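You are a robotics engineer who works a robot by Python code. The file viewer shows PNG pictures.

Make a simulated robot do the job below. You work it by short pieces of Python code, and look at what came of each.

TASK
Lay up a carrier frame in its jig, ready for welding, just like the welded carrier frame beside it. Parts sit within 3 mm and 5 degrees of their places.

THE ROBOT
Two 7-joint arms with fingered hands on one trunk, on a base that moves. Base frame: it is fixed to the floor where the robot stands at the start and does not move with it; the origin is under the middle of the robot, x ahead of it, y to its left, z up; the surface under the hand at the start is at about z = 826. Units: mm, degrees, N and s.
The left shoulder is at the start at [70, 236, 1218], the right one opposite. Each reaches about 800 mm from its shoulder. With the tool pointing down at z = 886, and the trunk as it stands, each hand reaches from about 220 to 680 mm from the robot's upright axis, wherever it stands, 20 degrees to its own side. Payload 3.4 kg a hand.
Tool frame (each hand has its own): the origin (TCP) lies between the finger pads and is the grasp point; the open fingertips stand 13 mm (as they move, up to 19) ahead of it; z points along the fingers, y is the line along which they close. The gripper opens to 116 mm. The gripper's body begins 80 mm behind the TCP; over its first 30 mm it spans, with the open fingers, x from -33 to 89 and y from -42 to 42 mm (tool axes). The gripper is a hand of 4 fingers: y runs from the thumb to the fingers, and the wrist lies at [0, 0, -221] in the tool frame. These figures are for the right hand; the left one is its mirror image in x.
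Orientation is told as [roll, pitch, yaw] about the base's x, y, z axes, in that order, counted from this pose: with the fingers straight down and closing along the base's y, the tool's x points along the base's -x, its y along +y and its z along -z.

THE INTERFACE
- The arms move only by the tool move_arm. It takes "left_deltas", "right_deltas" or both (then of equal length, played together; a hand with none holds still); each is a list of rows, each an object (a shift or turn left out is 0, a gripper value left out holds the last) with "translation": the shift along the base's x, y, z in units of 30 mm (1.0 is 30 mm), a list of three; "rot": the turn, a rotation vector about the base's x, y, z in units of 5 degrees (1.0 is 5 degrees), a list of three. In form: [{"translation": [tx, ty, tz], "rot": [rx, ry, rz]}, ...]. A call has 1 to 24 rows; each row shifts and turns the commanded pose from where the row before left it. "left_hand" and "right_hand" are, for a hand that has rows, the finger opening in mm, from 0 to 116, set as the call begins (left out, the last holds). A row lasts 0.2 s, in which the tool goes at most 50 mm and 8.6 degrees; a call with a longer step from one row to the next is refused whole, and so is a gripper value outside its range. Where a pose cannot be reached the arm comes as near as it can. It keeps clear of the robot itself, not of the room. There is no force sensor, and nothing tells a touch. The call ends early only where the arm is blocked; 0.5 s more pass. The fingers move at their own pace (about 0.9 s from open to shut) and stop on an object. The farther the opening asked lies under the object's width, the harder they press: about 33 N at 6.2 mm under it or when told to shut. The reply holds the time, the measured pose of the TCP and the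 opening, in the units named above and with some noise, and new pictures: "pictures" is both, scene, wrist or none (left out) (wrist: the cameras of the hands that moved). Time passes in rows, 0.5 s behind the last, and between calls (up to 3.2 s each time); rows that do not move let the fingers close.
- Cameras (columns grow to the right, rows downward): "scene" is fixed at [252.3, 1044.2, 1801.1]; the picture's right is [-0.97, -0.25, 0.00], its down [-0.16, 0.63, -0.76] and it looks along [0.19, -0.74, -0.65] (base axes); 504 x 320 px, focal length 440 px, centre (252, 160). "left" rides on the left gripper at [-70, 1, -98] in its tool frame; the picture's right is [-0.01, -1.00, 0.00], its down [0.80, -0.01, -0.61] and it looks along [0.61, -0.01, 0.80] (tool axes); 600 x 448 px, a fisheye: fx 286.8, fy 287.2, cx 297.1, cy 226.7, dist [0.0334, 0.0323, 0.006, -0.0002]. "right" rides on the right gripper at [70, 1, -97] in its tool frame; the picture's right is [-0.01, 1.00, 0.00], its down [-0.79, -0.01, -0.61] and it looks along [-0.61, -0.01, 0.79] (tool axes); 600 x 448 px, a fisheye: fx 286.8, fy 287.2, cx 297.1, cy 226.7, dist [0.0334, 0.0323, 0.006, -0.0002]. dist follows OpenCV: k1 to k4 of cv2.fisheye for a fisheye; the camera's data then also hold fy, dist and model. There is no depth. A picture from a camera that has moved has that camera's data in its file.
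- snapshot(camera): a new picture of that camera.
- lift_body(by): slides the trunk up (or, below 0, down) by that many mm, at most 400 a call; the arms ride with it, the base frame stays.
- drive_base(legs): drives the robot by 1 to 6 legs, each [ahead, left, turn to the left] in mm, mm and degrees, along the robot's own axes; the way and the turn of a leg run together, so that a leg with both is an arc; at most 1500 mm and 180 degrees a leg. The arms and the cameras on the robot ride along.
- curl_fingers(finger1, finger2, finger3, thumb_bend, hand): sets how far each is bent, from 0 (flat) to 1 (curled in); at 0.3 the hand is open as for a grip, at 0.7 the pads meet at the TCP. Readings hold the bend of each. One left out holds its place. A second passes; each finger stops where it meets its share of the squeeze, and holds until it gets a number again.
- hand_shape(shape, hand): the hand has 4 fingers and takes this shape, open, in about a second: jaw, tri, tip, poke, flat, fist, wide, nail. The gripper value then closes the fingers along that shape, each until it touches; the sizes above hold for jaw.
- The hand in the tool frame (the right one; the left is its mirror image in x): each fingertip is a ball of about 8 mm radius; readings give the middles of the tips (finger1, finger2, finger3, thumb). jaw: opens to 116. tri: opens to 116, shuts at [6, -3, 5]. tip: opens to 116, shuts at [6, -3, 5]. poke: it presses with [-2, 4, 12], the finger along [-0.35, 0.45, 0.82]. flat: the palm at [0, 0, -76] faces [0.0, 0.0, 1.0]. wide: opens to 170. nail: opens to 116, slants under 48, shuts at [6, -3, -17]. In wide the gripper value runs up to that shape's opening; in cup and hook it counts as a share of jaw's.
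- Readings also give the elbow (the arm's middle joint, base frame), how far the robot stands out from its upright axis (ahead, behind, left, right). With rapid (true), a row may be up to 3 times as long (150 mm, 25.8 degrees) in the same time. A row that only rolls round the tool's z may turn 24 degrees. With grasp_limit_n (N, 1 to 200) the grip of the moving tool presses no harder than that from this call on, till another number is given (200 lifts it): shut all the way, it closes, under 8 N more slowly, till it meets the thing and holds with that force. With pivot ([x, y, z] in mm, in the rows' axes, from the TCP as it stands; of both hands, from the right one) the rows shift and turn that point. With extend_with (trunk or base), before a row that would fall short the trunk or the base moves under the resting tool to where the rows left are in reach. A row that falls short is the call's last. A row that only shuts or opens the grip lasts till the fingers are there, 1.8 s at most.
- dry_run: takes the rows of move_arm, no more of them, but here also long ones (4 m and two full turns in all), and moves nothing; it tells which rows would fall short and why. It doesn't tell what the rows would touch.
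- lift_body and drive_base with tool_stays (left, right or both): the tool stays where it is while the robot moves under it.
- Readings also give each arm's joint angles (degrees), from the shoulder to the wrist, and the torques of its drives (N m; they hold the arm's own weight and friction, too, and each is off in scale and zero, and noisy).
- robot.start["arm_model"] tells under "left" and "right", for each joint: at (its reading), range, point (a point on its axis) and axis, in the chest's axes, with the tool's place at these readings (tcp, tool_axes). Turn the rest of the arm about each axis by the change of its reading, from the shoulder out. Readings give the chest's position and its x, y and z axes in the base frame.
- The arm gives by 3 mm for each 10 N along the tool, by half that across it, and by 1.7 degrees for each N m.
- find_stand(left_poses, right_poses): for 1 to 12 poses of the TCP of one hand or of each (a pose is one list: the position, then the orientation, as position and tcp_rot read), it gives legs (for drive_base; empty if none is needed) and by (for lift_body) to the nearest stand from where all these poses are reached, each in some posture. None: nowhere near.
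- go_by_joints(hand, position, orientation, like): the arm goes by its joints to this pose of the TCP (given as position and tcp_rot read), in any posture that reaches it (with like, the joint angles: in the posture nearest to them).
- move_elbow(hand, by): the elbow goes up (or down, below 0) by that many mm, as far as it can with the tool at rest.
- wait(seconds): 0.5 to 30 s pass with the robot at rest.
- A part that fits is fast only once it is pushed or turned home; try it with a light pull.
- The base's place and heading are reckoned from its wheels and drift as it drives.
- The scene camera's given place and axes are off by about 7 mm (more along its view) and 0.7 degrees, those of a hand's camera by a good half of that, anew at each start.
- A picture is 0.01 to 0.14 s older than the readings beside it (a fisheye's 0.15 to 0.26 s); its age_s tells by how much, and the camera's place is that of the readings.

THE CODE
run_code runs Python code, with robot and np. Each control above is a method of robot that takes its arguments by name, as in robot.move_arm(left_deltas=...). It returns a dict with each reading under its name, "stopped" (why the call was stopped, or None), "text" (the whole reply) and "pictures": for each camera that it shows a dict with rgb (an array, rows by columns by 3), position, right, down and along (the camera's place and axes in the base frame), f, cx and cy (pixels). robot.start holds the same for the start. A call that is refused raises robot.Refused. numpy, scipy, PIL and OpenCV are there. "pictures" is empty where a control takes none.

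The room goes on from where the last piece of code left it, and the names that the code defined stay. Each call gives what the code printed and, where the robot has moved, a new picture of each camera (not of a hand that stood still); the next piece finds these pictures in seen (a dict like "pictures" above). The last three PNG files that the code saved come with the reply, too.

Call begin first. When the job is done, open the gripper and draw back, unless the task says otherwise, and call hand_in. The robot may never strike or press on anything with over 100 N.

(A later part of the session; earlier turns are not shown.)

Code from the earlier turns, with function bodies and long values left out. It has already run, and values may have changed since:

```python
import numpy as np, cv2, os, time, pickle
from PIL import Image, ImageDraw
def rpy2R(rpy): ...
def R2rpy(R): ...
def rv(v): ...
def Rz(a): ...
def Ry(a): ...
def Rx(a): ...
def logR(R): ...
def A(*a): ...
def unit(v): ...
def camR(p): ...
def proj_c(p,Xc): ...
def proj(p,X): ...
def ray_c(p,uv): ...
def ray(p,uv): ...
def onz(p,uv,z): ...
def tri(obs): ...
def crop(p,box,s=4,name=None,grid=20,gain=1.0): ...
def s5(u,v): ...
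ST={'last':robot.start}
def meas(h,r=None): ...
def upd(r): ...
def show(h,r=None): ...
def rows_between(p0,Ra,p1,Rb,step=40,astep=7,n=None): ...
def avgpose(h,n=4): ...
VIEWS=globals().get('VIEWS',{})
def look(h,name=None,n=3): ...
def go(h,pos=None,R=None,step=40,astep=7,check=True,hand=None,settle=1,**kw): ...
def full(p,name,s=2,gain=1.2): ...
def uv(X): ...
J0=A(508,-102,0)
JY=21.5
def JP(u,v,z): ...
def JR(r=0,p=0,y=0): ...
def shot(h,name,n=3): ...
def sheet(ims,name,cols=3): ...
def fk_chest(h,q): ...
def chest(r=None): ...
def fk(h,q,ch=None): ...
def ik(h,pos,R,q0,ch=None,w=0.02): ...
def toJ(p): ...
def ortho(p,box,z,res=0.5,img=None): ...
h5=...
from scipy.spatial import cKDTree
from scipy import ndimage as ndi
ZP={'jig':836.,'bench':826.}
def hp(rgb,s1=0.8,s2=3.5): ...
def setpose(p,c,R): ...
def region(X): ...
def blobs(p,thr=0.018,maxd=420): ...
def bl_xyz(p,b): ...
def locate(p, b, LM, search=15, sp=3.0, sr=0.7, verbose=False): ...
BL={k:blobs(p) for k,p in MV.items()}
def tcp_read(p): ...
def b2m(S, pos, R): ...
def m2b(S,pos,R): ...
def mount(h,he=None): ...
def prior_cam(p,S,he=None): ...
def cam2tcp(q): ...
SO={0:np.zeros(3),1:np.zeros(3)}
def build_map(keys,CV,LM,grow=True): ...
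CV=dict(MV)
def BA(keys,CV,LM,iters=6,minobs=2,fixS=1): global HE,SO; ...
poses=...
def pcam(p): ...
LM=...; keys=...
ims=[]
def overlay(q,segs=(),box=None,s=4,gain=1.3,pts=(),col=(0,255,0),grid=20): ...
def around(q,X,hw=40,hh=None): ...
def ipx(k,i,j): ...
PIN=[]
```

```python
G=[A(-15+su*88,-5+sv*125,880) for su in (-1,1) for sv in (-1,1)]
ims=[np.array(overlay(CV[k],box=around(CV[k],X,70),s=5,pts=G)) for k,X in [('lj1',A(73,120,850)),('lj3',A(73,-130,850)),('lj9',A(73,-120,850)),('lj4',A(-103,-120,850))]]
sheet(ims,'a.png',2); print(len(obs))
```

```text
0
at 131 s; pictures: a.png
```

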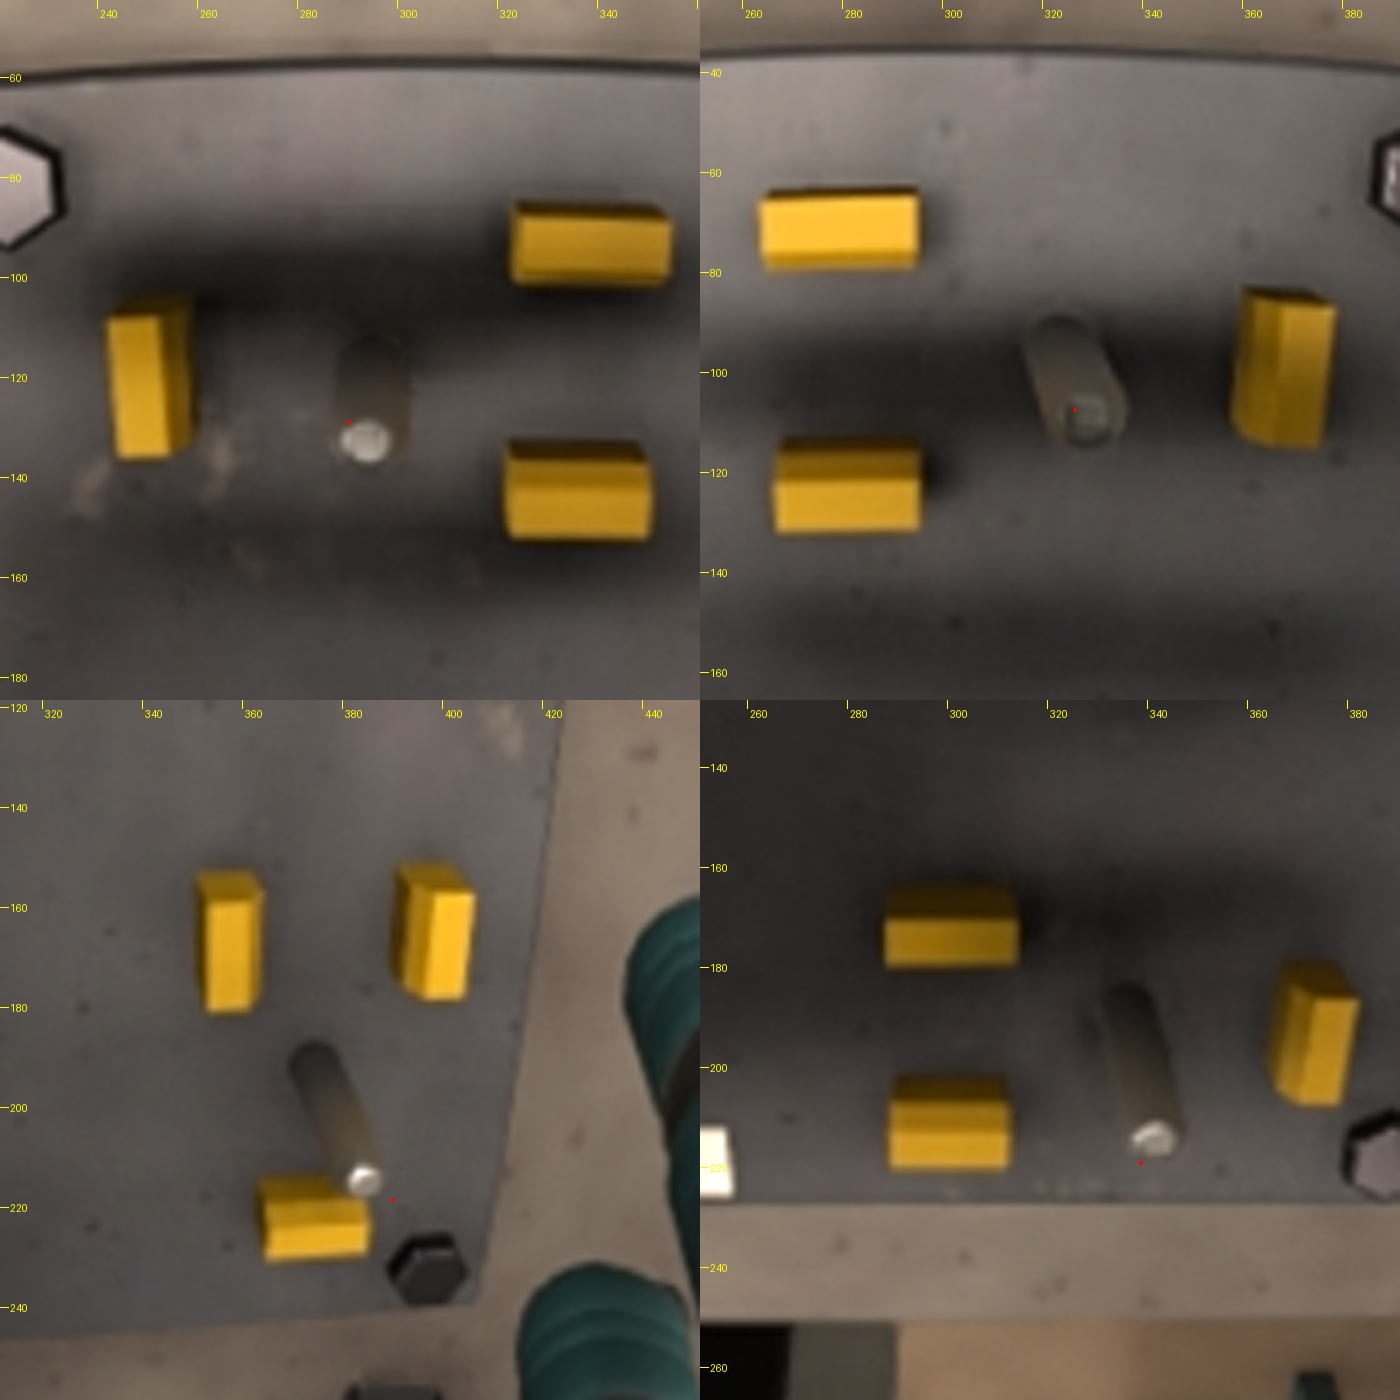

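```python
h7=r'''
def pip(poly,x,y):
    ins=np.zeros(x.shape,bool); n=len(poly)
    for i in range(n):
        (x0,y0),(x1,y1)=poly[i],poly[(i+1)%n]
        if y0!=y1: ins^=((y0>y)!=(y1>y))&(x<(x1-x0)*(y-y0)/(y1-y0)+x0)
    return ins
class Prism:
    # polygon (CCW) in local xy, extruded from z0 to z1; holes: list of CCW polygons; pose R,t
    def __init__(s,poly,z0,z1,R=np.eye(3),t=np.zeros(3),holes=(),use=True,skip=()):
        poly=np.array(poly,float); a=np.sum(poly[:,0]*np.roll(poly[:,1],-1)-poly[:,1]*np.roll(poly[:,0],-1))
        s.poly=poly if a>0 else poly[::-1]; s.z0=z0; s.z1=z1; s.R=R; s.t=np.array(t,float); s.holes=[np.array(h,float) for h in holes]; s.use=use; s.skip=skip
    def moved(s,R,t):
        return Prism(s.poly,s.z0,s.z1,R@s.R,R@s.t+t,s.holes,s.use,s.skip)
    def edges(s):
        out=[]
        for li,P in enumerate([s.poly]+[h[::-1] for h in s.holes]):
            Q=np.roll(P,-1,0); d=Q-P; n=np.c_[d[:,1],-d[:,0],np.zeros(len(P))]; n/=np.linalg.norm(n,axis=1)[:,None]+1e-12; o=np.ones((len(P),1)); ez=o*A(0,0,1); npv=np.roll(n,1,0)
            sm=((n*npv).sum(1)>0.86)[:,None]*1.0
            if ('z0',li>0) not in s.skip: out.append(np.c_[P,o*s.z0,Q,o*s.z0,n,-ez,0*o])
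            if ('z1',li>0) not in s.skip: out.append(np.c_[P,o*s.z1,Q,o*s.z1,n,ez,0*o])
            if ('side',li>0) not in s.skip: out.append(np.c_[P,o*s.z0,P,o*s.z1,n,npv,sm])
        E=np.vstack(out)
        for i in range(4): E[:,3*i:3*i+3]=E[:,3*i:3*i+3]@s.R.T+(s.t if i<2 else 0)
        return E
    def hits(s,P,c):
        p=(P-s.t)@s.R; cc=(c-s.t)@s.R; d=cc-p; L=np.linalg.norm(d,axis=1); d=d/L[:,None]
        lo=np.r_[s.poly.min(0),s.z0]+0.15; hi=np.r_[s.poly.max(0),s.z1]-0.15
        with np.errstate(all='ignore'):
            t0=(lo-p)/d; t1=(hi-p)/d
        a=np.maximum(np.minimum(t0,t1).max(1),0.8); b=np.minimum(np.maximum(t0,t1).min(1),L); h=np.zeros(len(P),bool); I=np.nonzero(b>a)[0]
        if len(I):
            tt=a[I,None]+(b-a)[I,None]*np.linspace(0.02,0.98,9); x=p[I,0,None]+tt*d[I,0,None]; y=p[I,1,None]+tt*d[I,1,None]
            m=pip(s.poly,x,y)
            for ho in s.holes: m&=~pip(ho,x,y)
            h[I]=m.any(1)
        return h
def circ(r,cx=0,cy=0,n=24): a=np.arange(n)*2*np.pi/n; return np.c_[cx+r*np.cos(a),cy+r*np.sin(a)]
def rect(a,b,cx=0,cy=0): return np.array([[-a,-b],[a,-b],[a,b],[-a,b]])/2+A(cx,cy)
def allE(sol): return np.vstack([s.edges() for s in sol if s.use])
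def handmask(q):
    if 'hm' in q: return q['hm']
    rgb=cv2.GaussianBlur(q['rgb'],(0,0),1.0); m=((rgb[...,0]<0.78*rgb[...,1])&(rgb[...,1]>12)).astype(np.uint8)
    m=cv2.morphologyEx(m,cv2.MORPH_OPEN,np.ones((3,3))); m=cv2.morphologyEx(m,cv2.MORPH_CLOSE,cv2.getStructuringElement(cv2.MORPH_RECT,(1,61)))
    m=cv2.dilate(m,np.ones((7,7))); m[:4]=1; m[-4:]=1; m[:,:4]=1; m[:,-4:]=1; m[425 if q['hand']=='left' else 378:]=1
    yy,xx=np.mgrid[:448,:600]; m[np.hypot(xx-297,yy-227)>330]=1
    for poly in q.get('maskpoly',[]): cv2.fillPoly(m,[np.int32(poly)],1)
    q['hm']=m; return m
def samples(q,sol,sp=3.0,occ=()):
    E=allE(sol); c=q['position']; v=c-(E[:,:3]+E[:,3:6])/2; v/=np.linalg.norm(v,axis=1)[:,None]
    f1=(v*E[:,6:9]).sum(1); f2=(v*E[:,9:12]).sum(1); vis=np.where(E[:,12]>0,f1*f2<0,(f1>0)|(f2>0))
    L=np.linalg.norm(proj(q,E[:,:3])-proj(q,E[:,3:6]),axis=1); ei=[];fr=[]
    for i in np.nonzero(vis&(L>0.8)&(L<2000))[0]:
        n=max(1,int(L[i]/sp)); ei+=[i]*n; m=min(0.3,1.0/L[i]); fr+=list(m+(1-2*m)*(np.arange(n)+.5)/n)
    ei=np.array(ei,int); fr=np.array(fr); P=E[ei,:3]+fr[:,None]*(E[ei,3:6]-E[ei,:3]); px=proj(q,P)
    ok=(px[:,0]>4)&(px[:,0]<595)&(px[:,1]>4)&(px[:,1]<443)&((P-c)@q['along']>0)
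    ok[ok]&=handmask(q)[px[ok,1].astype(int),px[ok,0].astype(int)]==0
    ei,fr,P=ei[ok],fr[ok],P[ok]; ok=np.ones(len(P),bool)
    for s in list(sol)+list(occ): ok&=~s.hits(P,c)
    return ei[ok],fr[ok],E
def epts(E,ei,fr): return E[ei,:3]+fr[:,None]*(E[ei,3:6]-E[ei,:3])
def search(q,E,ei,fr,w,gmin=2.0):
    P=epts(E,ei,fr); T=E[ei,3:6]-E[ei,:3]; T/=np.linalg.norm(T,axis=1)[:,None]; a=proj(q,P); t=proj(q,P+0.2*T)-a; t/=np.linalg.norm(t,axis=1)[:,None]+1e-12; n=np.c_[-t[:,1],t[:,0]]
    s=np.arange(-w-2,w+2.01,0.25); prof=0
    for o in (-1,0,1):
        g=(a[:,None]+s[None,:,None]*n[:,None]+o*t[:,None]).astype(np.float32); prof=prof+cv2.remap(q['rgb'],g[...,0],g[...,1],cv2.INTER_CUBIC)/3
    G=np.linalg.norm(ndi.gaussian_filter1d(prof,2.0,axis=1,order=1),axis=2)*4/1.73
    pk=(G>np.roll(G,1,1))&(G>=np.roll(G,-1,1))&(abs(s)<=w)&(G>gmin); sc=np.sqrt(G)*pk*np.exp(-0.5*(s/(0.6*w))**2); j=sc.argmax(1); r=np.arange(len(j)); ok=sc[r,j]>0; j=np.clip(j,1,len(s)-2)
    d=s[j]+0.25*0.5*(G[r,j-1]-G[r,j+1])/(G[r,j-1]-2*G[r,j]+G[r,j+1]-1e-9)
    # drop samples that have another model edge close by
    tr=cKDTree(a); amb=np.zeros(len(a),bool); lim=(2.0 if q['hand']=='left' else 3.0)
    for i,k in tr.query_pairs(lim+2):
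        if ei[i]!=ei[k] and abs(t[i]@t[k])>0.8 and 0.25<abs((a[k]-a[i])@n[i])<lim and np.linalg.norm(P[i]-P[k])>2.5: amb[i]=amb[k]=True
    return a+d[:,None]*n,n,ok,np.minimum(1,np.sqrt(G[r,j]/8))*np.where(amb,0.3,1)
def fit(views,model,x0,sig,ws=(4,3,2,1.5),sp=3.0,occ=(),xp=None,verbose=True,extra=None,fs=0.4):
    x=np.array(x0,float); sig=np.array(sig,float); xp=x.copy() if xp is None else np.array(xp,float); fr_=np.nonzero(sig>0)[0]
    for w in ws:
        D=[]; sol=model(x)
        for q in views:
            ei,fr,E=samples(q,sol,sp,occ)
            if len(ei)==0: continue
            tg,n,ok,wt=search(q,E,ei,fr,w); D.append((q,ei[ok],fr[ok],tg[ok],n[ok],wt[ok]))
        def res(x):
            E=allE(model(x)); return np.concatenate([((proj(q,epts(E,ei,fr))-tg)*n).sum(1) for q,ei,fr,tg,n,wt in D])
        wt=np.concatenate([d[5] for d in D]); e=res(x); Jm=np.zeros((len(e),len(fr_)))
        for a,i in enumerate(fr_):
            x2=x.copy(); x2[i]+=1e-3; Jm[:,a]=(res(x2)-e)/1e-3
        dx=np.zeros(len(fr_))
        for it in range(12):
            r=e+Jm@dx; c=max(fs,w/2.5*(1-it/6)); W=wt**2/(1+(r/c)**2)/0.6**2
            Hs=Jm.T@(Jm*W[:,None])+np.diag(1/sig[fr_]**2); dx=dx-np.linalg.solve(Hs,Jm.T@(W*r)+(x[fr_]+dx-xp[fr_])/sig[fr_]**2)
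        x[fr_]+=dx
    r=res(x); sd=np.zeros(len(x)); sd[fr_]=np.sqrt(np.diag(np.linalg.inv(Hs))); ST['sd']=sd; ST['fit']=(len(r),float(np.median(abs(r))),float((abs(r)<0.7).mean()))
    if verbose: print('fit n=%d med=%.2f in=%.2f'%ST['fit'],'x',x,'sd',sd)
    return x
def draw(q,sol,box=None,s=4,gain=1.4,occ=(),col=(0,255,0),sp=2.5):
    ei,fr,E=samples(q,sol,sp,occ); px=proj(q,epts(E,ei,fr)) if len(ei) else np.zeros((0,2))
    if box is None:
        if len(px)==0: box=(0,0,600,448)
        else: box=(max(0,int(px[:,0].min())-12),max(0,int(px[:,1].min())-12),min(600,int(px[:,0].max())+12),min(448,int(px[:,1].max())+12))
    im=crop(q,box,s,None,20,gain); d=ImageDraw.Draw(im)
    for x,y in px:
        X,Y=(x-box[0]+.5)*s,(y-box[1]+.5)*s; d.rectangle([X-0.6,Y-0.6,X+0.6,Y+0.6],fill=col)
    return np.array(im)
def pack(ims,name,W=1600):
    ims=[np.clip(np.array(i),0,255).astype(np.uint8) for i in ims]; x=y=h=0; pos=[]
    for i in ims:
        if x+i.shape[1]>W and x>0: x=0; y+=h+4; h=0
        pos.append((x,y)); x+=i.shape[1]+4; h=max(h,i.shape[0])
    o=np.zeros((y+h,max(p[0]+i.shape[1] for p,i in zip(pos,ims)),3),np.uint8)
    for (x,y),i in zip(pos,ims): o[y:y+i.shape[0],x:x+i.shape[1]]=i
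    Image.fromarray(o).save(name)
# a prism whose polygon lies in a vertical plane: local x -> map x, local y -> map z, local z -> map -y
RV=np.array([[1,0,0],[0,0,-1],[0,1,0.]])
def jig_model(x):
    cu,cv,yaw,a,b,zt,rp,rt,gap,bl,bt,bh,ch,cz,bv,ev,tl=x; z=ZP['jig']; sol=[]
    prof=lambda g: [(g,0),(g+bt,0),(g+bt,bh),(g+ch,bh),(g,bh-cz)]
    for su in (-1,1):
        for sv in (-1,1):
            c=A(su*a,sv*b,z)
            sol.append(Prism(circ(rp),0,zt-z-tl,t=c,skip=[('z1',False)])); sol.append(Prism(circ(rt),zt-z-0.1,zt-z,t=c,skip=[('z0',False),('side',False)]))
            for ang in (0,180): sol.append(Prism(prof(gap),-bl/2,bl/2,Rz(ang)@RV,A(su*a,sv*bv,z)))
            sol.append(Prism(prof(ev),-bl/2,bl/2,Rz(90*sv)@RV,A(su*a,0,z)))
    return [s.moved(Rz(yaw),A(cu,cv,0)) for s in sol]
'''
open('h7.py','w').write(h7); exec(h7)
q=CV['lj1']; q3=CV['lj3']; q9=CV['lj9']; q4=CV['lj4']
print(tri([(q3,(328.5,108)),(q9,(384.3,214.5))]))
for z in (877,): print(onz(q,(293.5,132.5),z),onz(q4,(341.3,214),z),onz(q3,(328.5,108),z))
print(tri([(q3,(295,64.5)),(q9,(406,156.5))]),tri([(q3,(263.5,65.5)),(q9,(406,156.5))]))
for px in [(263.5,65.5),(295,64.5),(264,76),(266.5,121.5),(295.5,121),(266.5,131.5),(367.5,86),(378.5,87),(376,115)]: print(px,onz(q3,px,844.7))
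```

```text
(array([  70.56, -132.07,  871.26]), [0.04, 0.02])
[ 69.94 118.21 877.  ] [-100.63 -132.09  877.  ] [  72.01 -131.44  877.  ]
(array([  96.29, -106.62,  824.8 ]), [10.28, 7.76]) (array([ 93.06, -91.79, 845.48]), [0.12, 0.09])
(263.5, 65.5) [ 92.92 -91.75 844.7 ]
(295, 64.5) [  93.24 -112.09  844.7 ]
(264, 76) [ 85.92 -91.81 844.7 ]
(266.5, 121.5) [ 54.04 -92.21 844.7 ]
(295.5, 121) [  54.21 -112.41  844.7 ]
(266.5, 131.5) [ 46.6  -91.87 844.7 ]
(367.5, 86) [  80.55 -160.54  844.7 ]
(378.5, 87) [  80.41 -168.21  844.7 ]
(376, 115) [  60.44 -168.69  844.7 ]
at 131 s; pictures: none, as the robot has not moved
```

```python
LV=[CV[k] for k in keys if k[:2] in ('lj','lk') and k!='lj0']
x=[-15.6,-7.6,0.55,85.5,125,871.5,4.5,2.8,13.5,20,10,12.5,2.8,5,95,151,4]
t=time.time()
xj=fit(LV,jig_model,x,[2,2,1,2,2,2,1,1,1,1,1,2,1,2,2,2,2],ws=(3,2,1.5,1.2)); print(time.time()-t)
pack([draw(CV[k],jig_model(xj),box=around(CV[k],X,70,55),s=5) for k,X in [('lj1',A(73,120,850)),('lj3',A(73,-130,850)),('lj9',A(73,-120,850)),('lj4',A(-103,-120,850))]],'a.png')
```

```text
fit n=4468 med=0.15 in=0.93 x [-14.6   -7.87   0.51  83.87 125.04 871.98   4.94   2.79  13.02  19.96  10.01  13.83   2.87   5.31  95.04 150.62   4.  ] sd [0.03 0.02 0.01 0.03 0.05 0.09 0.04 0.04 0.03 0.05 0.04 0.05 0.04 0.22 0.03 0.04 2.  ]
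2.6078755855560303
at 131 s; pictures: a.png
```

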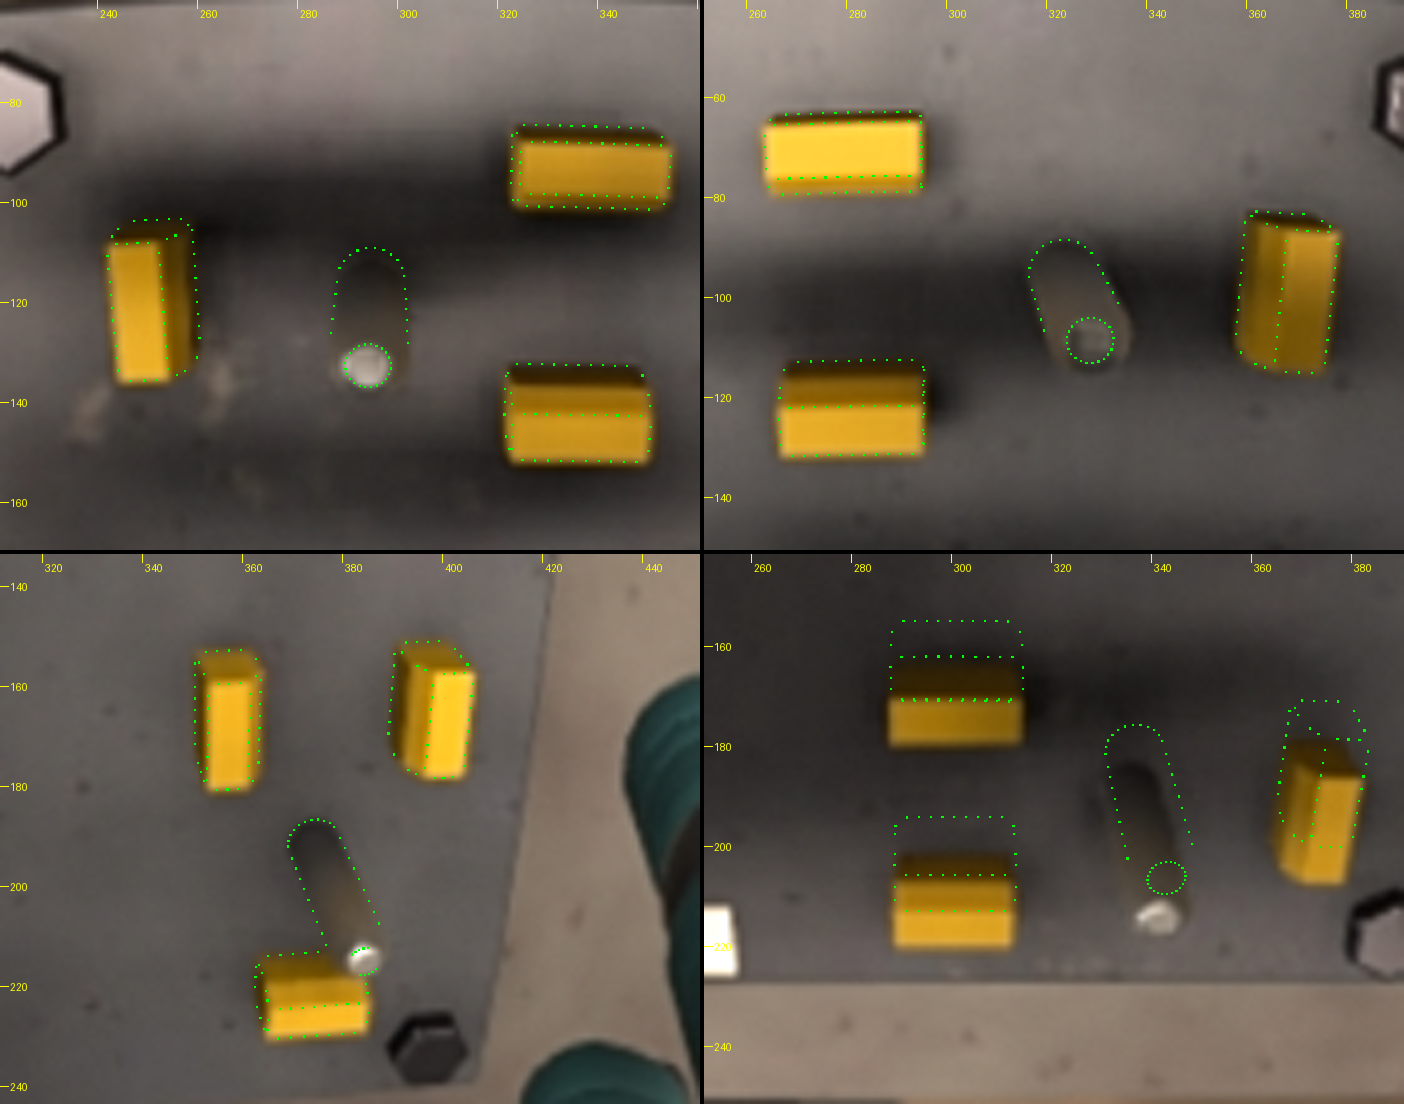

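```python
x=xj.copy(); x[0]=-18.2; x[3]=87.5
xj=fit(LV,jig_model,x,[2,2,1,2,2,2,1,1,1,1,1,2,1,2,2,2,0],ws=(3,2,1.5,1.2))
pack([draw(CV[k],jig_model(xj),box=around(CV[k],X,70,55),s=5) for k,X in [('lj5',A(-103,120,850)),('lj4',A(-103,-120,850))]],'a.png')
# recentre the map on the jig
Q=Rz(-xj[2]); c=A(xj[0],xj[1],0)
LM=(LM-c)@Q.T
for k in CV: CV[k]=setpose(CV[k],Q@(CV[k]['position']-c),Q@camR(CV[k]))
J0=J0+Rz(JY)@c; JY=JY+xj[2]
for s in SO: 
    S_=SO[s]; SO[s]=np.r_[(Q@(Rz(S_[2])@c+A(S_[0],S_[1],0)-c))[:2],S_[2]]
xj[:3]=0; JIG=jig_model(xj)
def region(X):
    u,v=X[:,0],X[:,1]
    jig=(abs(u)<125)&(abs(v)<185)
    bench=~((abs(u)<140)&(abs(v)<200))&(u>-160)&(u<490)&(v<620)&(v>-640)&~((v>230)&(v<520)&(u<310))
    return jig,bench
h5=h5.replace("box=(-140,112,-192,182)","box=(-128,128,-188,188)").replace("abs(u+15)<124)&(abs(v+5)<184","abs(u)<125)&(abs(v)<185").replace("abs(u+15)<140)&(abs(v+5)<200))&(u>-165)&(u<480)","abs(u)<140)&(abs(v)<200))&(u>-160)&(u<490)").replace("(v>225)&(v<520)&(u<300)","(v>230)&(v<520)&(u<310)").replace("ZP={'jig':836.,'bench':826.}","ZP=globals().get('ZP')")
open('h5.py','w').write(h5); exec(h5)
print(J0,JY,SO,ZP); print([(k,(CV[k]['position']-pcam(VIEWS[k])['position']).round(1)) for k in ('lj2','r0','l3')])
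```

```text
fit n=6238 med=0.15 in=0.97 x [-18.19  -7.88   0.51  87.45 125.05 871.83   4.95   2.82  13.04  19.98  10.    13.9    2.8    4.95  95.03 150.61   4.  ] sd [0.01 0.01 0.01 0.02 0.04 0.07 0.03 0.03 0.03 0.04 0.03 0.04 0.04 0.2  0.02 0.04 0.  ]
[ 493.97 -116.      0.  ] 22.008922012923907 {0: array([-0.6 , -0.06,  0.12]), 1: array([0., 0., 0.])} {'jig': np.float64(832.6868702766714), 'bench': np.float64(820.6953326146822)}
[('lj2', array([-0.1, -0.2,  0.3])), ('r0', array([0.1, 0.4, 0.4])), ('l3', array([-0.4,  0.5, -1.8]))]
at 131 s; pictures: a.png
```

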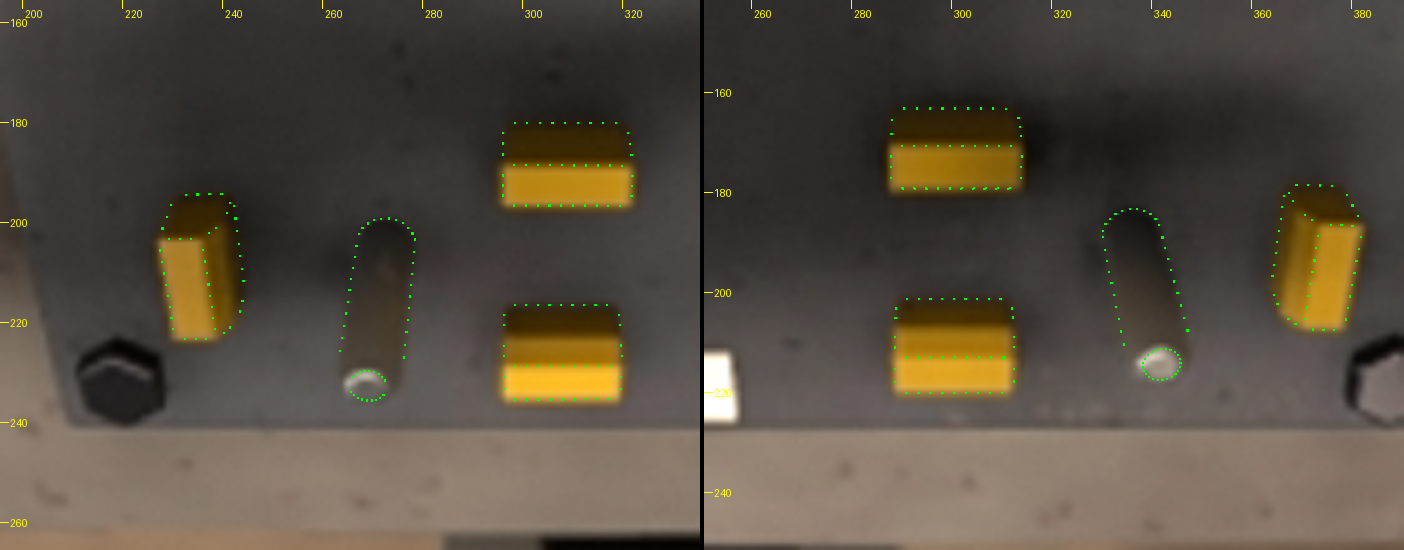

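```python
pack([crop(CV['l2'],(120,50,490,260),4,None,20,1.6),crop(CV['l3'],(150,50,460,295),4,None,20,1.6)],'a.png')
l0,l1,l2,l3,l4=[CV['l%d'%i] for i in range(5)]
print('spine TL',tri([(l2,(134,121)),(l3,(171,199)),(l1,(195,160.5))]))
print('spine TR',tri([(l2,(472,112.5)),(l3,(438.5,194.5)),(l1,(417,157.5))]))
print('cb1 TL',tri([(l2,(171.5,200)),(l3,(198,249)),(l1,(213,210))]))
print('cb1 TR',tri([(l2,(437.5,195.5)),(l3,(412.5,247)),(l1,(399,208.5))]))
print('cb2 TL',tri([(l2,(198,250.5)),(l3,(217,283)),(l1,(227,246.5))]))
print('cb2 TR',tri([(l2,(412.5,248)),(l3,(394,281)),(l1,(385,245))]))
for a,b in [((181.5,76),(221.5,133.5)),((422,87),(373.5,140)),((403,154),(366,185)),((194,146),(225,180))]: print('plate',tri([(l4,a),(l0,b)]))
print('sl',tri([(l4,(105.5,23)),(l0,(182,99.5))]),tri([(l4,(489,12)),(l0,(404.5,92))]))
print('lug hole',tri([(l3,(193,103)),(l4,(219.5,213.5)),(l0,(240,228))]),tri([(l3,(411.5,99)),(l4,(384,211)),(l0,(356,225))]))
```

```text
spine TL (array([ 29.27, 468.64, 868.68]), [0.36, 0.08, 0.2])
spine TR (array([ 29.86, 271.27, 868.69]), [0.12, 0.15, 0.16])
cb1 TL (array([-40.73, 469.2 , 867.03]), [0.92, 0.06, 0.69])
cb1 TR (array([-40.28, 270.98, 868.11]), [0.39, 0.16, 0.39])
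cb2 TL (array([-105.11,  467.32,  870.14]), [0.51, 0.18, 0.34])
cb2 TR (array([-108.44,  271.34,  868.62]), [0.62, 0.17, 0.38])
plate (array([199.01, 437.79, 847.47]), [0.03, 0.02])
plate (array([188.83, 296.69, 847.81]), [0.39, 0.25])
plate (array([140.22, 299.56, 847.92]), [0.02, 0.02])
plate (array([148.87, 442.62, 845.62]), [0.08, 0.05])
sl (array([239.33, 460.11, 871.32]), [0.17, 0.1]) (array([239.19, 280.09, 870.44]), [0.45, 0.26])
lug hole (array([101.74, 430.45, 864.58]), [0.09, 0.14, 0.11]) (array([101.05, 309.5 , 863.54]), [0.35, 0.54, 0.46])
at 131 s; pictures: a.png
```

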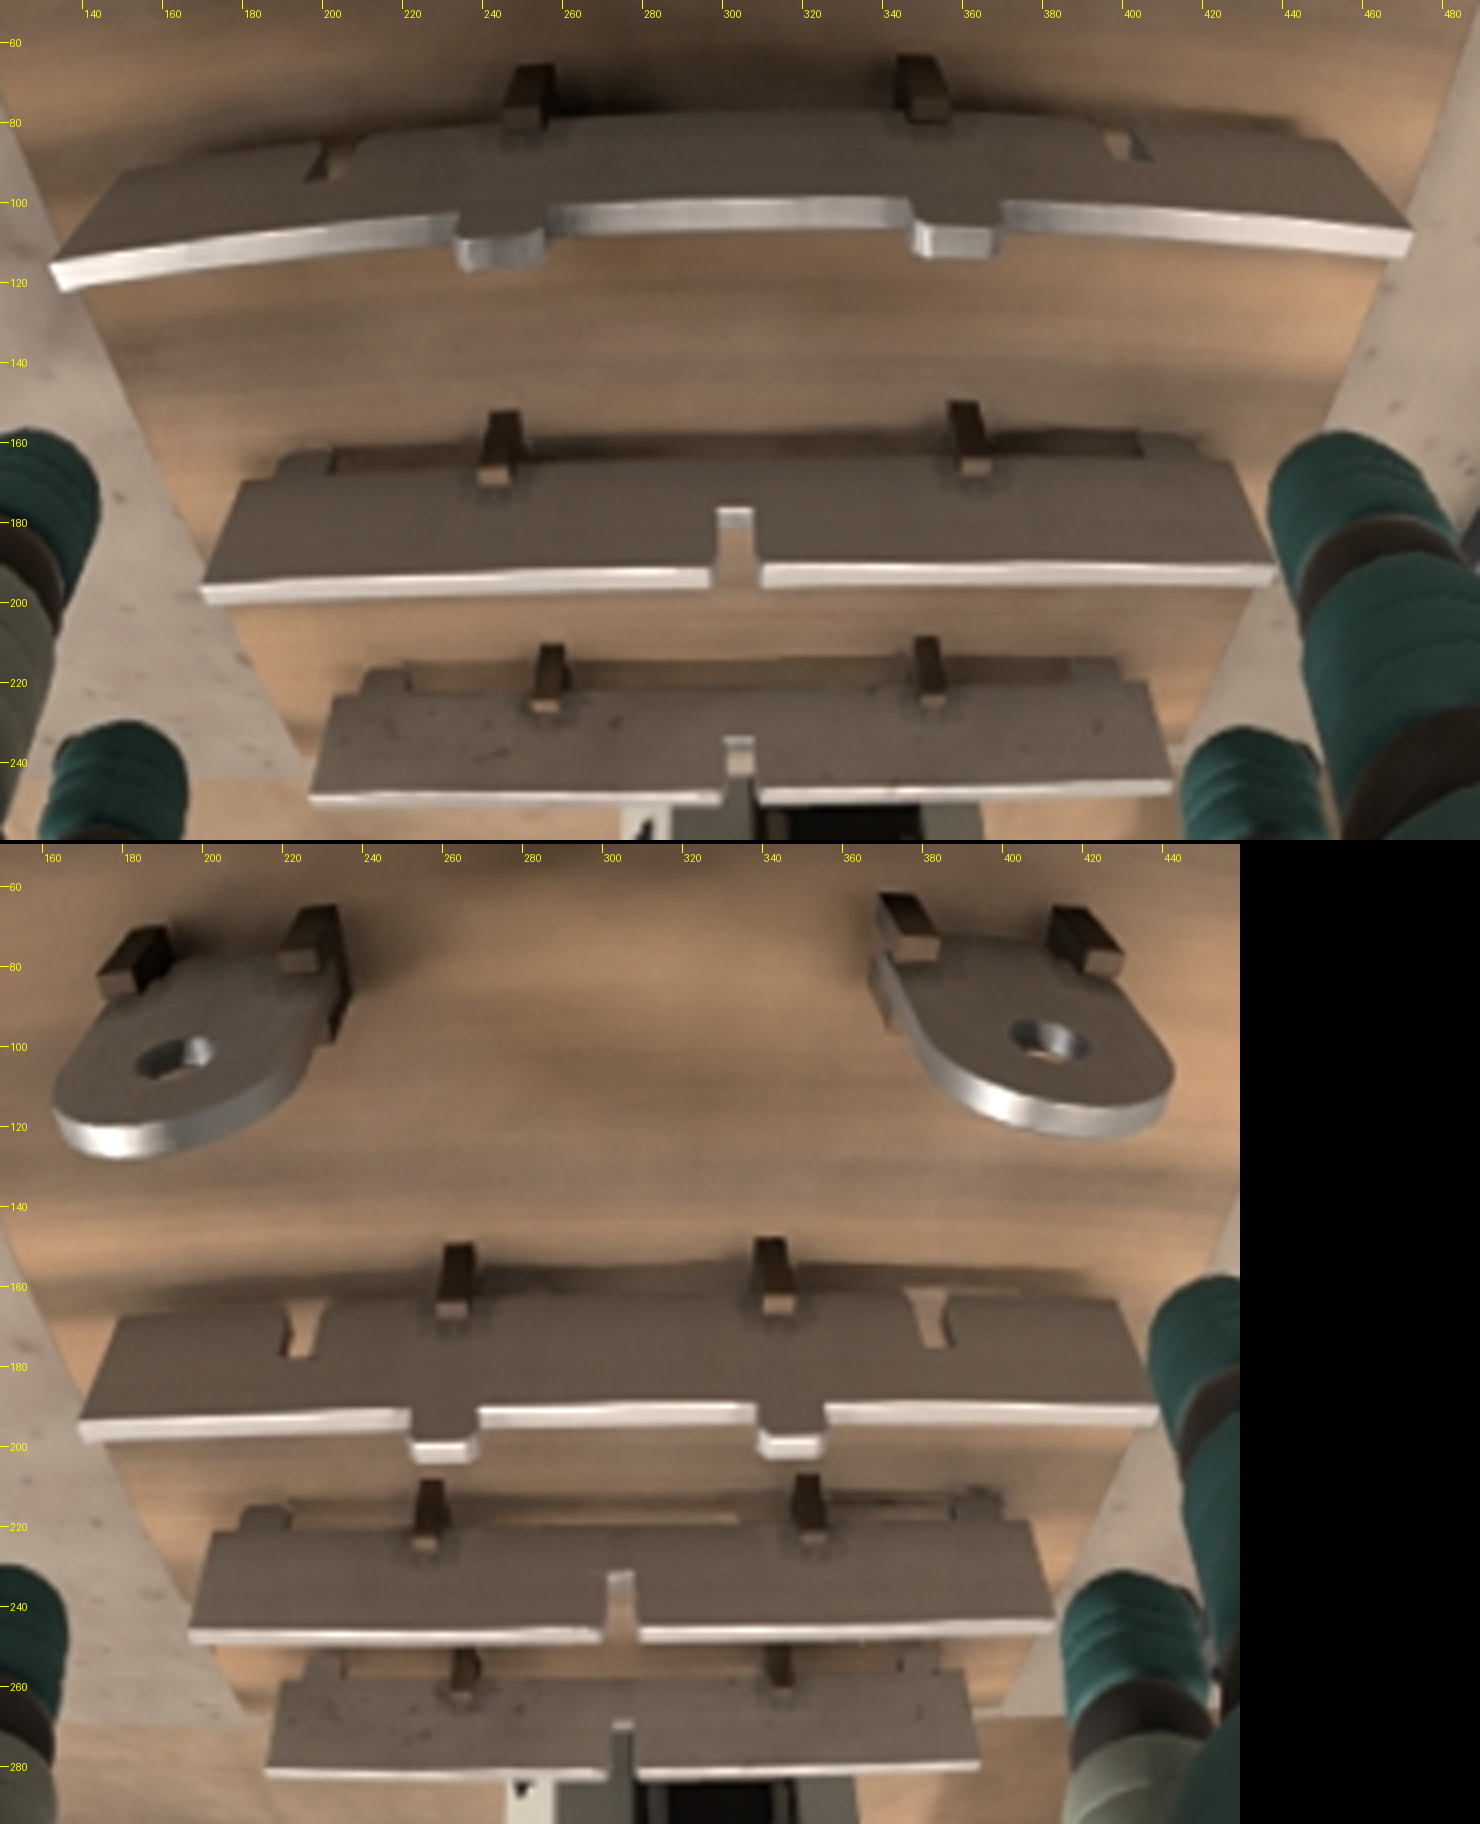

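```python
def rectify(q,o,ex,ey,xr,yr,s=7,gain=1.8,tick=10):
    # image of the plane o + x ex + y ey; y up
    xs=np.arange(xr[0],xr[1],1/s); ys=np.arange(yr[1],yr[0],-1/s); Xg,Yg=np.meshgrid(xs,ys)
    P=np.asarray(o,float)+Xg.reshape(-1,1)*np.asarray(ex,float)+Yg.reshape(-1,1)*np.asarray(ey,float); px=proj(q,P).reshape(Xg.shape+(2,)).astype(np.float32)
    im=Image.fromarray(np.clip(cv2.remap(q['rgb'],px[...,0],px[...,1],cv2.INTER_CUBIC)*gain,0,255).astype(np.uint8)); d=ImageDraw.Draw(im)
    for x in range(int(np.ceil(xr[0]/tick))*tick,int(xr[1]),tick): X=(x-xr[0])*s; d.line([X,0,X,8],fill=(255,255,0)); d.text((X+2,6),str(x),fill=(255,255,0))
    for y in range(int(np.ceil(yr[0]/tick))*tick,int(yr[1]),tick): Y=(yr[1]-y)*s; d.line([0,Y,8,Y],fill=(255,255,0)); d.text((10,Y-5),str(y),fill=(255,255,0))
    return np.array(im)
pack([rectify(l3,(35,370,0),(0,-1,0),(0,0,1),(-110,110),(818,885)),rectify(l2,(-35,370,0),(0,-1,0),(0,0,1),(-110,110),(818,880)),rectify(l4,(103.5,370,0),(0,-1,0),(0,0,1),(-110,110),(818,895))],'a.png')
pack([rectify(l4,(170,370,847.6),(0,-1,0),(1,0,0),(-110,110),(-40,40),gain=1.1),rectify(l0,(240,370,871),(0,-1,0),(1,0,0),(-110,110),(-20,20),gain=1.1)],'b.png')
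```

```text
at 131 s; pictures: a.png, b.png
```

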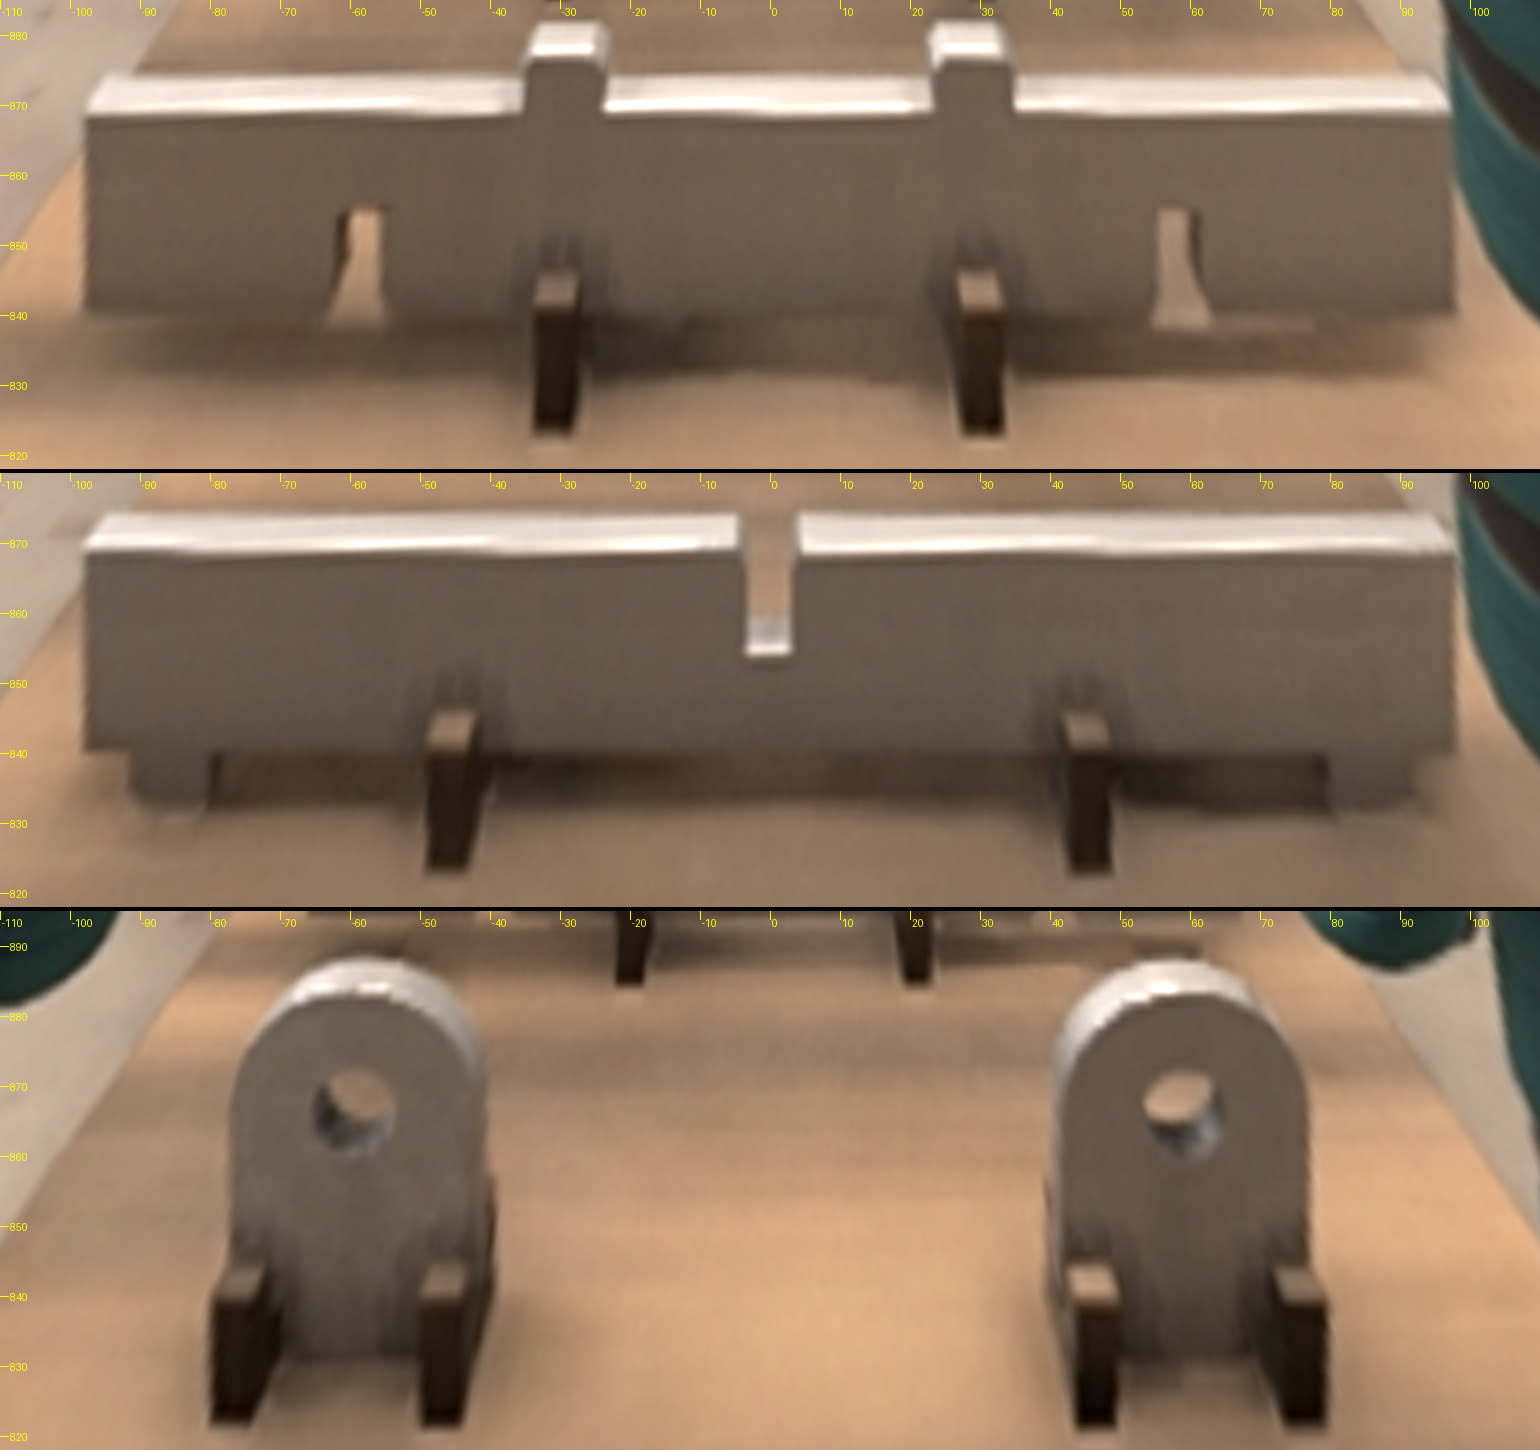

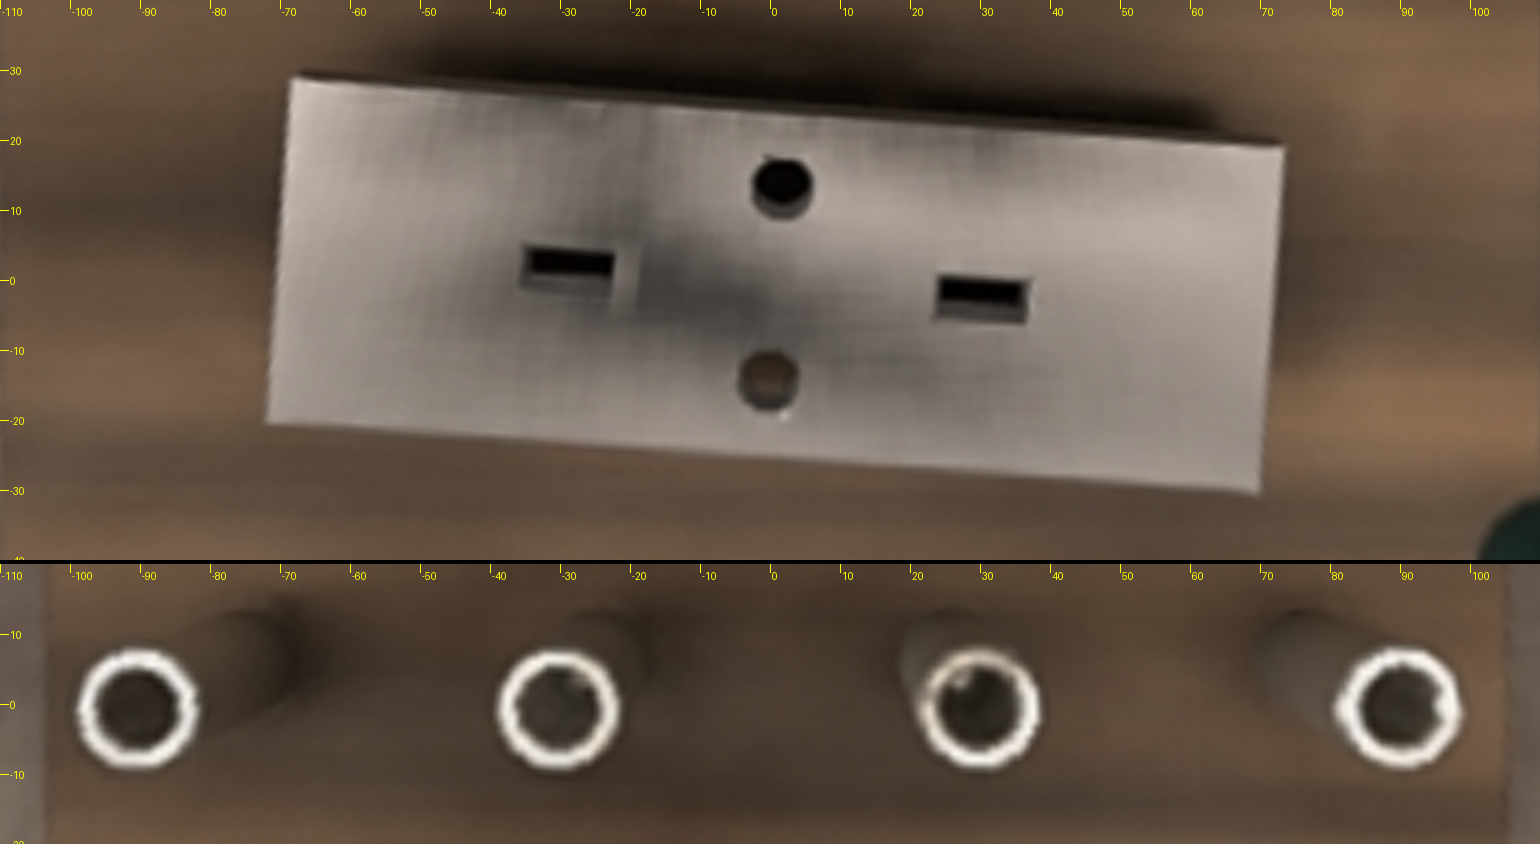

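```python
h8=r'''
def place(sol,x):
    R=rv(x[3:6]) if len(x)>4 else Rz(x[3]); return [s.moved(R,A(*x[:3])) for s in sol]
def placeRT(sol,R,t): return [s.moved(R,t) for s in sol]
def cbar(L=200,H=30,t=6,tp=87.5,tw=12,td=8,nw=7,nd=15):
    a=L/2; c=1.5
    P=[(-a,0),(-tp-tw/2,0),(-tp-tw/2,-td+3),(-tp-tw/2+c,-td),(-tp+tw/2-c,-td),(-tp+tw/2,-td+3),(-tp+tw/2,0),(tp-tw/2,0),(tp-tw/2,-td+3),(tp-tw/2+c,-td),(tp+tw/2-c,-td),(tp+tw/2,-td+3),(tp+tw/2,0),(a,0),(a,H),(nw/2+1.3,H),(nw/2,H-3),(nw/2,H-nd),(-nw/2,H-nd),(-nw/2,H-3),(-nw/2-1.3,H),(-a,H)]
    return [Prism(P,-t/2,t/2,RV)]
def spine(L=200,H=30,t=6,tp=30,tw=12,td=8,nw=7,nd=15,npos=60):
    a=L/2; c=1.5; P=[(-a,0)]
    for s in (-npos,npos): P+=[(s-nw/2-1.3,0),(s-nw/2,4),(s-nw/2,nd),(s+nw/2,nd),(s+nw/2,4),(s+nw/2+1.3,0)]
    P+=[(a,0),(a,H)]
    for s in (tp,-tp): P+=[(s+tw/2,H),(s+tw/2,H+td-3),(s+tw/2-c,H+td),(s-tw/2+c,H+td),(s-tw/2,H+td-3),(s-tw/2,H)]
    return [Prism(P+[(-a,H)],-t/2,t/2,RV)]
def lug(Wd=36,hc=26,t=6,tw=20,td=8,rh=6):
    r=Wd/2; a=np.linspace(0,np.pi,15)
    P=[(-r,0),(-tw/2,0),(-tw/2,-td+3),(-tw/2+1.5,-td),(tw/2-1.5,-td),(tw/2,-td+3),(tw/2,0),(r,0)]+list(zip(r*np.cos(a),hc+r*np.sin(a)))
    return [Prism(P,-t/2,t/2,RV,holes=[circ(rh,0,hc,16)])]
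def plate(L=144,Wd=50,t=5,sp=30,sl=13,sw=7,hp_=14,hr=4.5):
    return [Prism(rect(L,Wd),0,t,holes=[rect(sl,sw,sp),rect(sl,sw,-sp),circ(hr,0,hp_,16),circ(hr,0,-hp_,16)],skip=[('z0',True),('side',True)])]
def sleeve(ro=8.5,ri=5.5,H=45):
    return [Prism(circ(ro),0,H,holes=[circ(ri)],skip=[('z0',True),('side',True)])]
def tube(L=300,Wd=25,H=25,hr=9,sp=60,sw=7,sl=13,cl=21,cw=7,hp_=125):
    return [Prism(rect(L,Wd),0,H,holes=[circ(hr,hp_),circ(hr,-hp_),rect(sw,sl,sp),rect(sw,sl,-sp),rect(cl,cw)],skip=[('z0',True),('side',True)])]
'''
open('h8.py','w').write(h8); exec(h8)
TV=[l0,l1,l2,l3,l4]
def m_bars(x):
    L,H,t,tp,tw,td,nw,nd,npos,stp,z=x[:11]
    return place(cbar(L,H,t,tp,tw,td,nw,nd),[x[11],x[12],z,x[13]])+place(cbar(L,H,t,tp,tw,td,nw,nd),[x[14],x[15],z,x[16]])+place(spine(L,H,t,stp,tw,td,nw,nd,npos),[x[17],x[18],z,x[19]])
xb=fit(TV,m_bars,[199,30,6,87.5,12,8,7,15,60,30,837.5, -107.5,370,90,-37.5,370,90,32.5,370,90],[2,2,1,1,1,1,1,1,1,1,2, 2,2,1,2,2,1,2,2,1],ws=(3,2,1.5,1.2))
pack([draw(l2,m_bars(xb)),draw(l3,m_bars(xb))],'a.png')
def m_lugs(x): return place(lug(*x[:6]),[x[7],x[8],x[6],x[9]])+place(lug(*x[:6]),[x[10],x[11],x[6],x[12]])
xl=fit(TV,m_lugs,[36,26,6,20,8,6,837.5,98,430,90,98,310,90],[2,3,1,2,0,1,0.5,3,2,2,3,2,2],ws=(4,3,2,1.5,1.2))
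m_pl=lambda x: place(plate(*x[:8]),x[8:])
xp=fit([l0,l4],m_pl,[142,50,5,30,13,7,14,4.5,169.5,369,842.7,86],[3,2,2,1,1,1,1,1,2,2,2,2],ws=(3,2,1.5,1.2))
m_sl=lambda x: sum([place(sleeve(*x[:3]),[x[4+2*i],x[5+2*i],x[3],0]) for i in range(4)],[])
xs=fit([l0,l4],m_sl,[8.5,5.5,43,828,239.3,280,239.3,340,239.3,400,239.3,460],[1,1,3,3]+[2]*8,ws=(3,2,1.5,1.2))
pack([draw(l4,m_lugs(xl)),draw(l4,m_pl(xp),gain=1),draw(l0,m_sl(xs))],'b.png')
```

```text
fit n=3312 med=0.23 in=0.92 x [ 200.01   29.54    5.28   87.52   11.96    8.19    6.27   15.27   60.08   30.1   836.5  -110.1   370.15   89.98  -40.52  370.17   90.     29.44  370.17
   90.05] sd [0.13 0.05 0.04 0.25 0.19 0.09 0.12 0.16 0.09 0.11 0.08 0.13 0.08 0.07 0.08 0.06 0.03 0.05 0.05 0.02]
fit n=601 med=0.21 in=0.91 x [ 35.92  28.21   4.71  18.45   8.     5.84 836.71  99.68 430.16  89.82  99.88 310.26  90.18] sd [0.14 0.18 0.08 0.66 0.   0.07 0.22 0.11 0.1  0.35 0.11 0.1  0.33]
fit n=525 med=0.12 in=0.99 x [143.29  49.37   5.72  29.87  13.08   6.19  13.84   4.46 168.78 369.31 840.72  85.98] sd [0.53 0.19 0.19 0.16 0.23 0.17 0.1  0.07 0.3  0.04 0.69 0.04]
fit n=388 med=0.36 in=0.79 x [  8.7    5.59  45.02 825.55 239.46 280.02 239.69 340.1  239.55 400.21 239.27 460.38] sd [0.05 0.05 0.74 0.89 0.09 0.26 0.11 0.14 0.11 0.14 0.08 0.28]
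at 131 s; pictures: a.png, b.png
```

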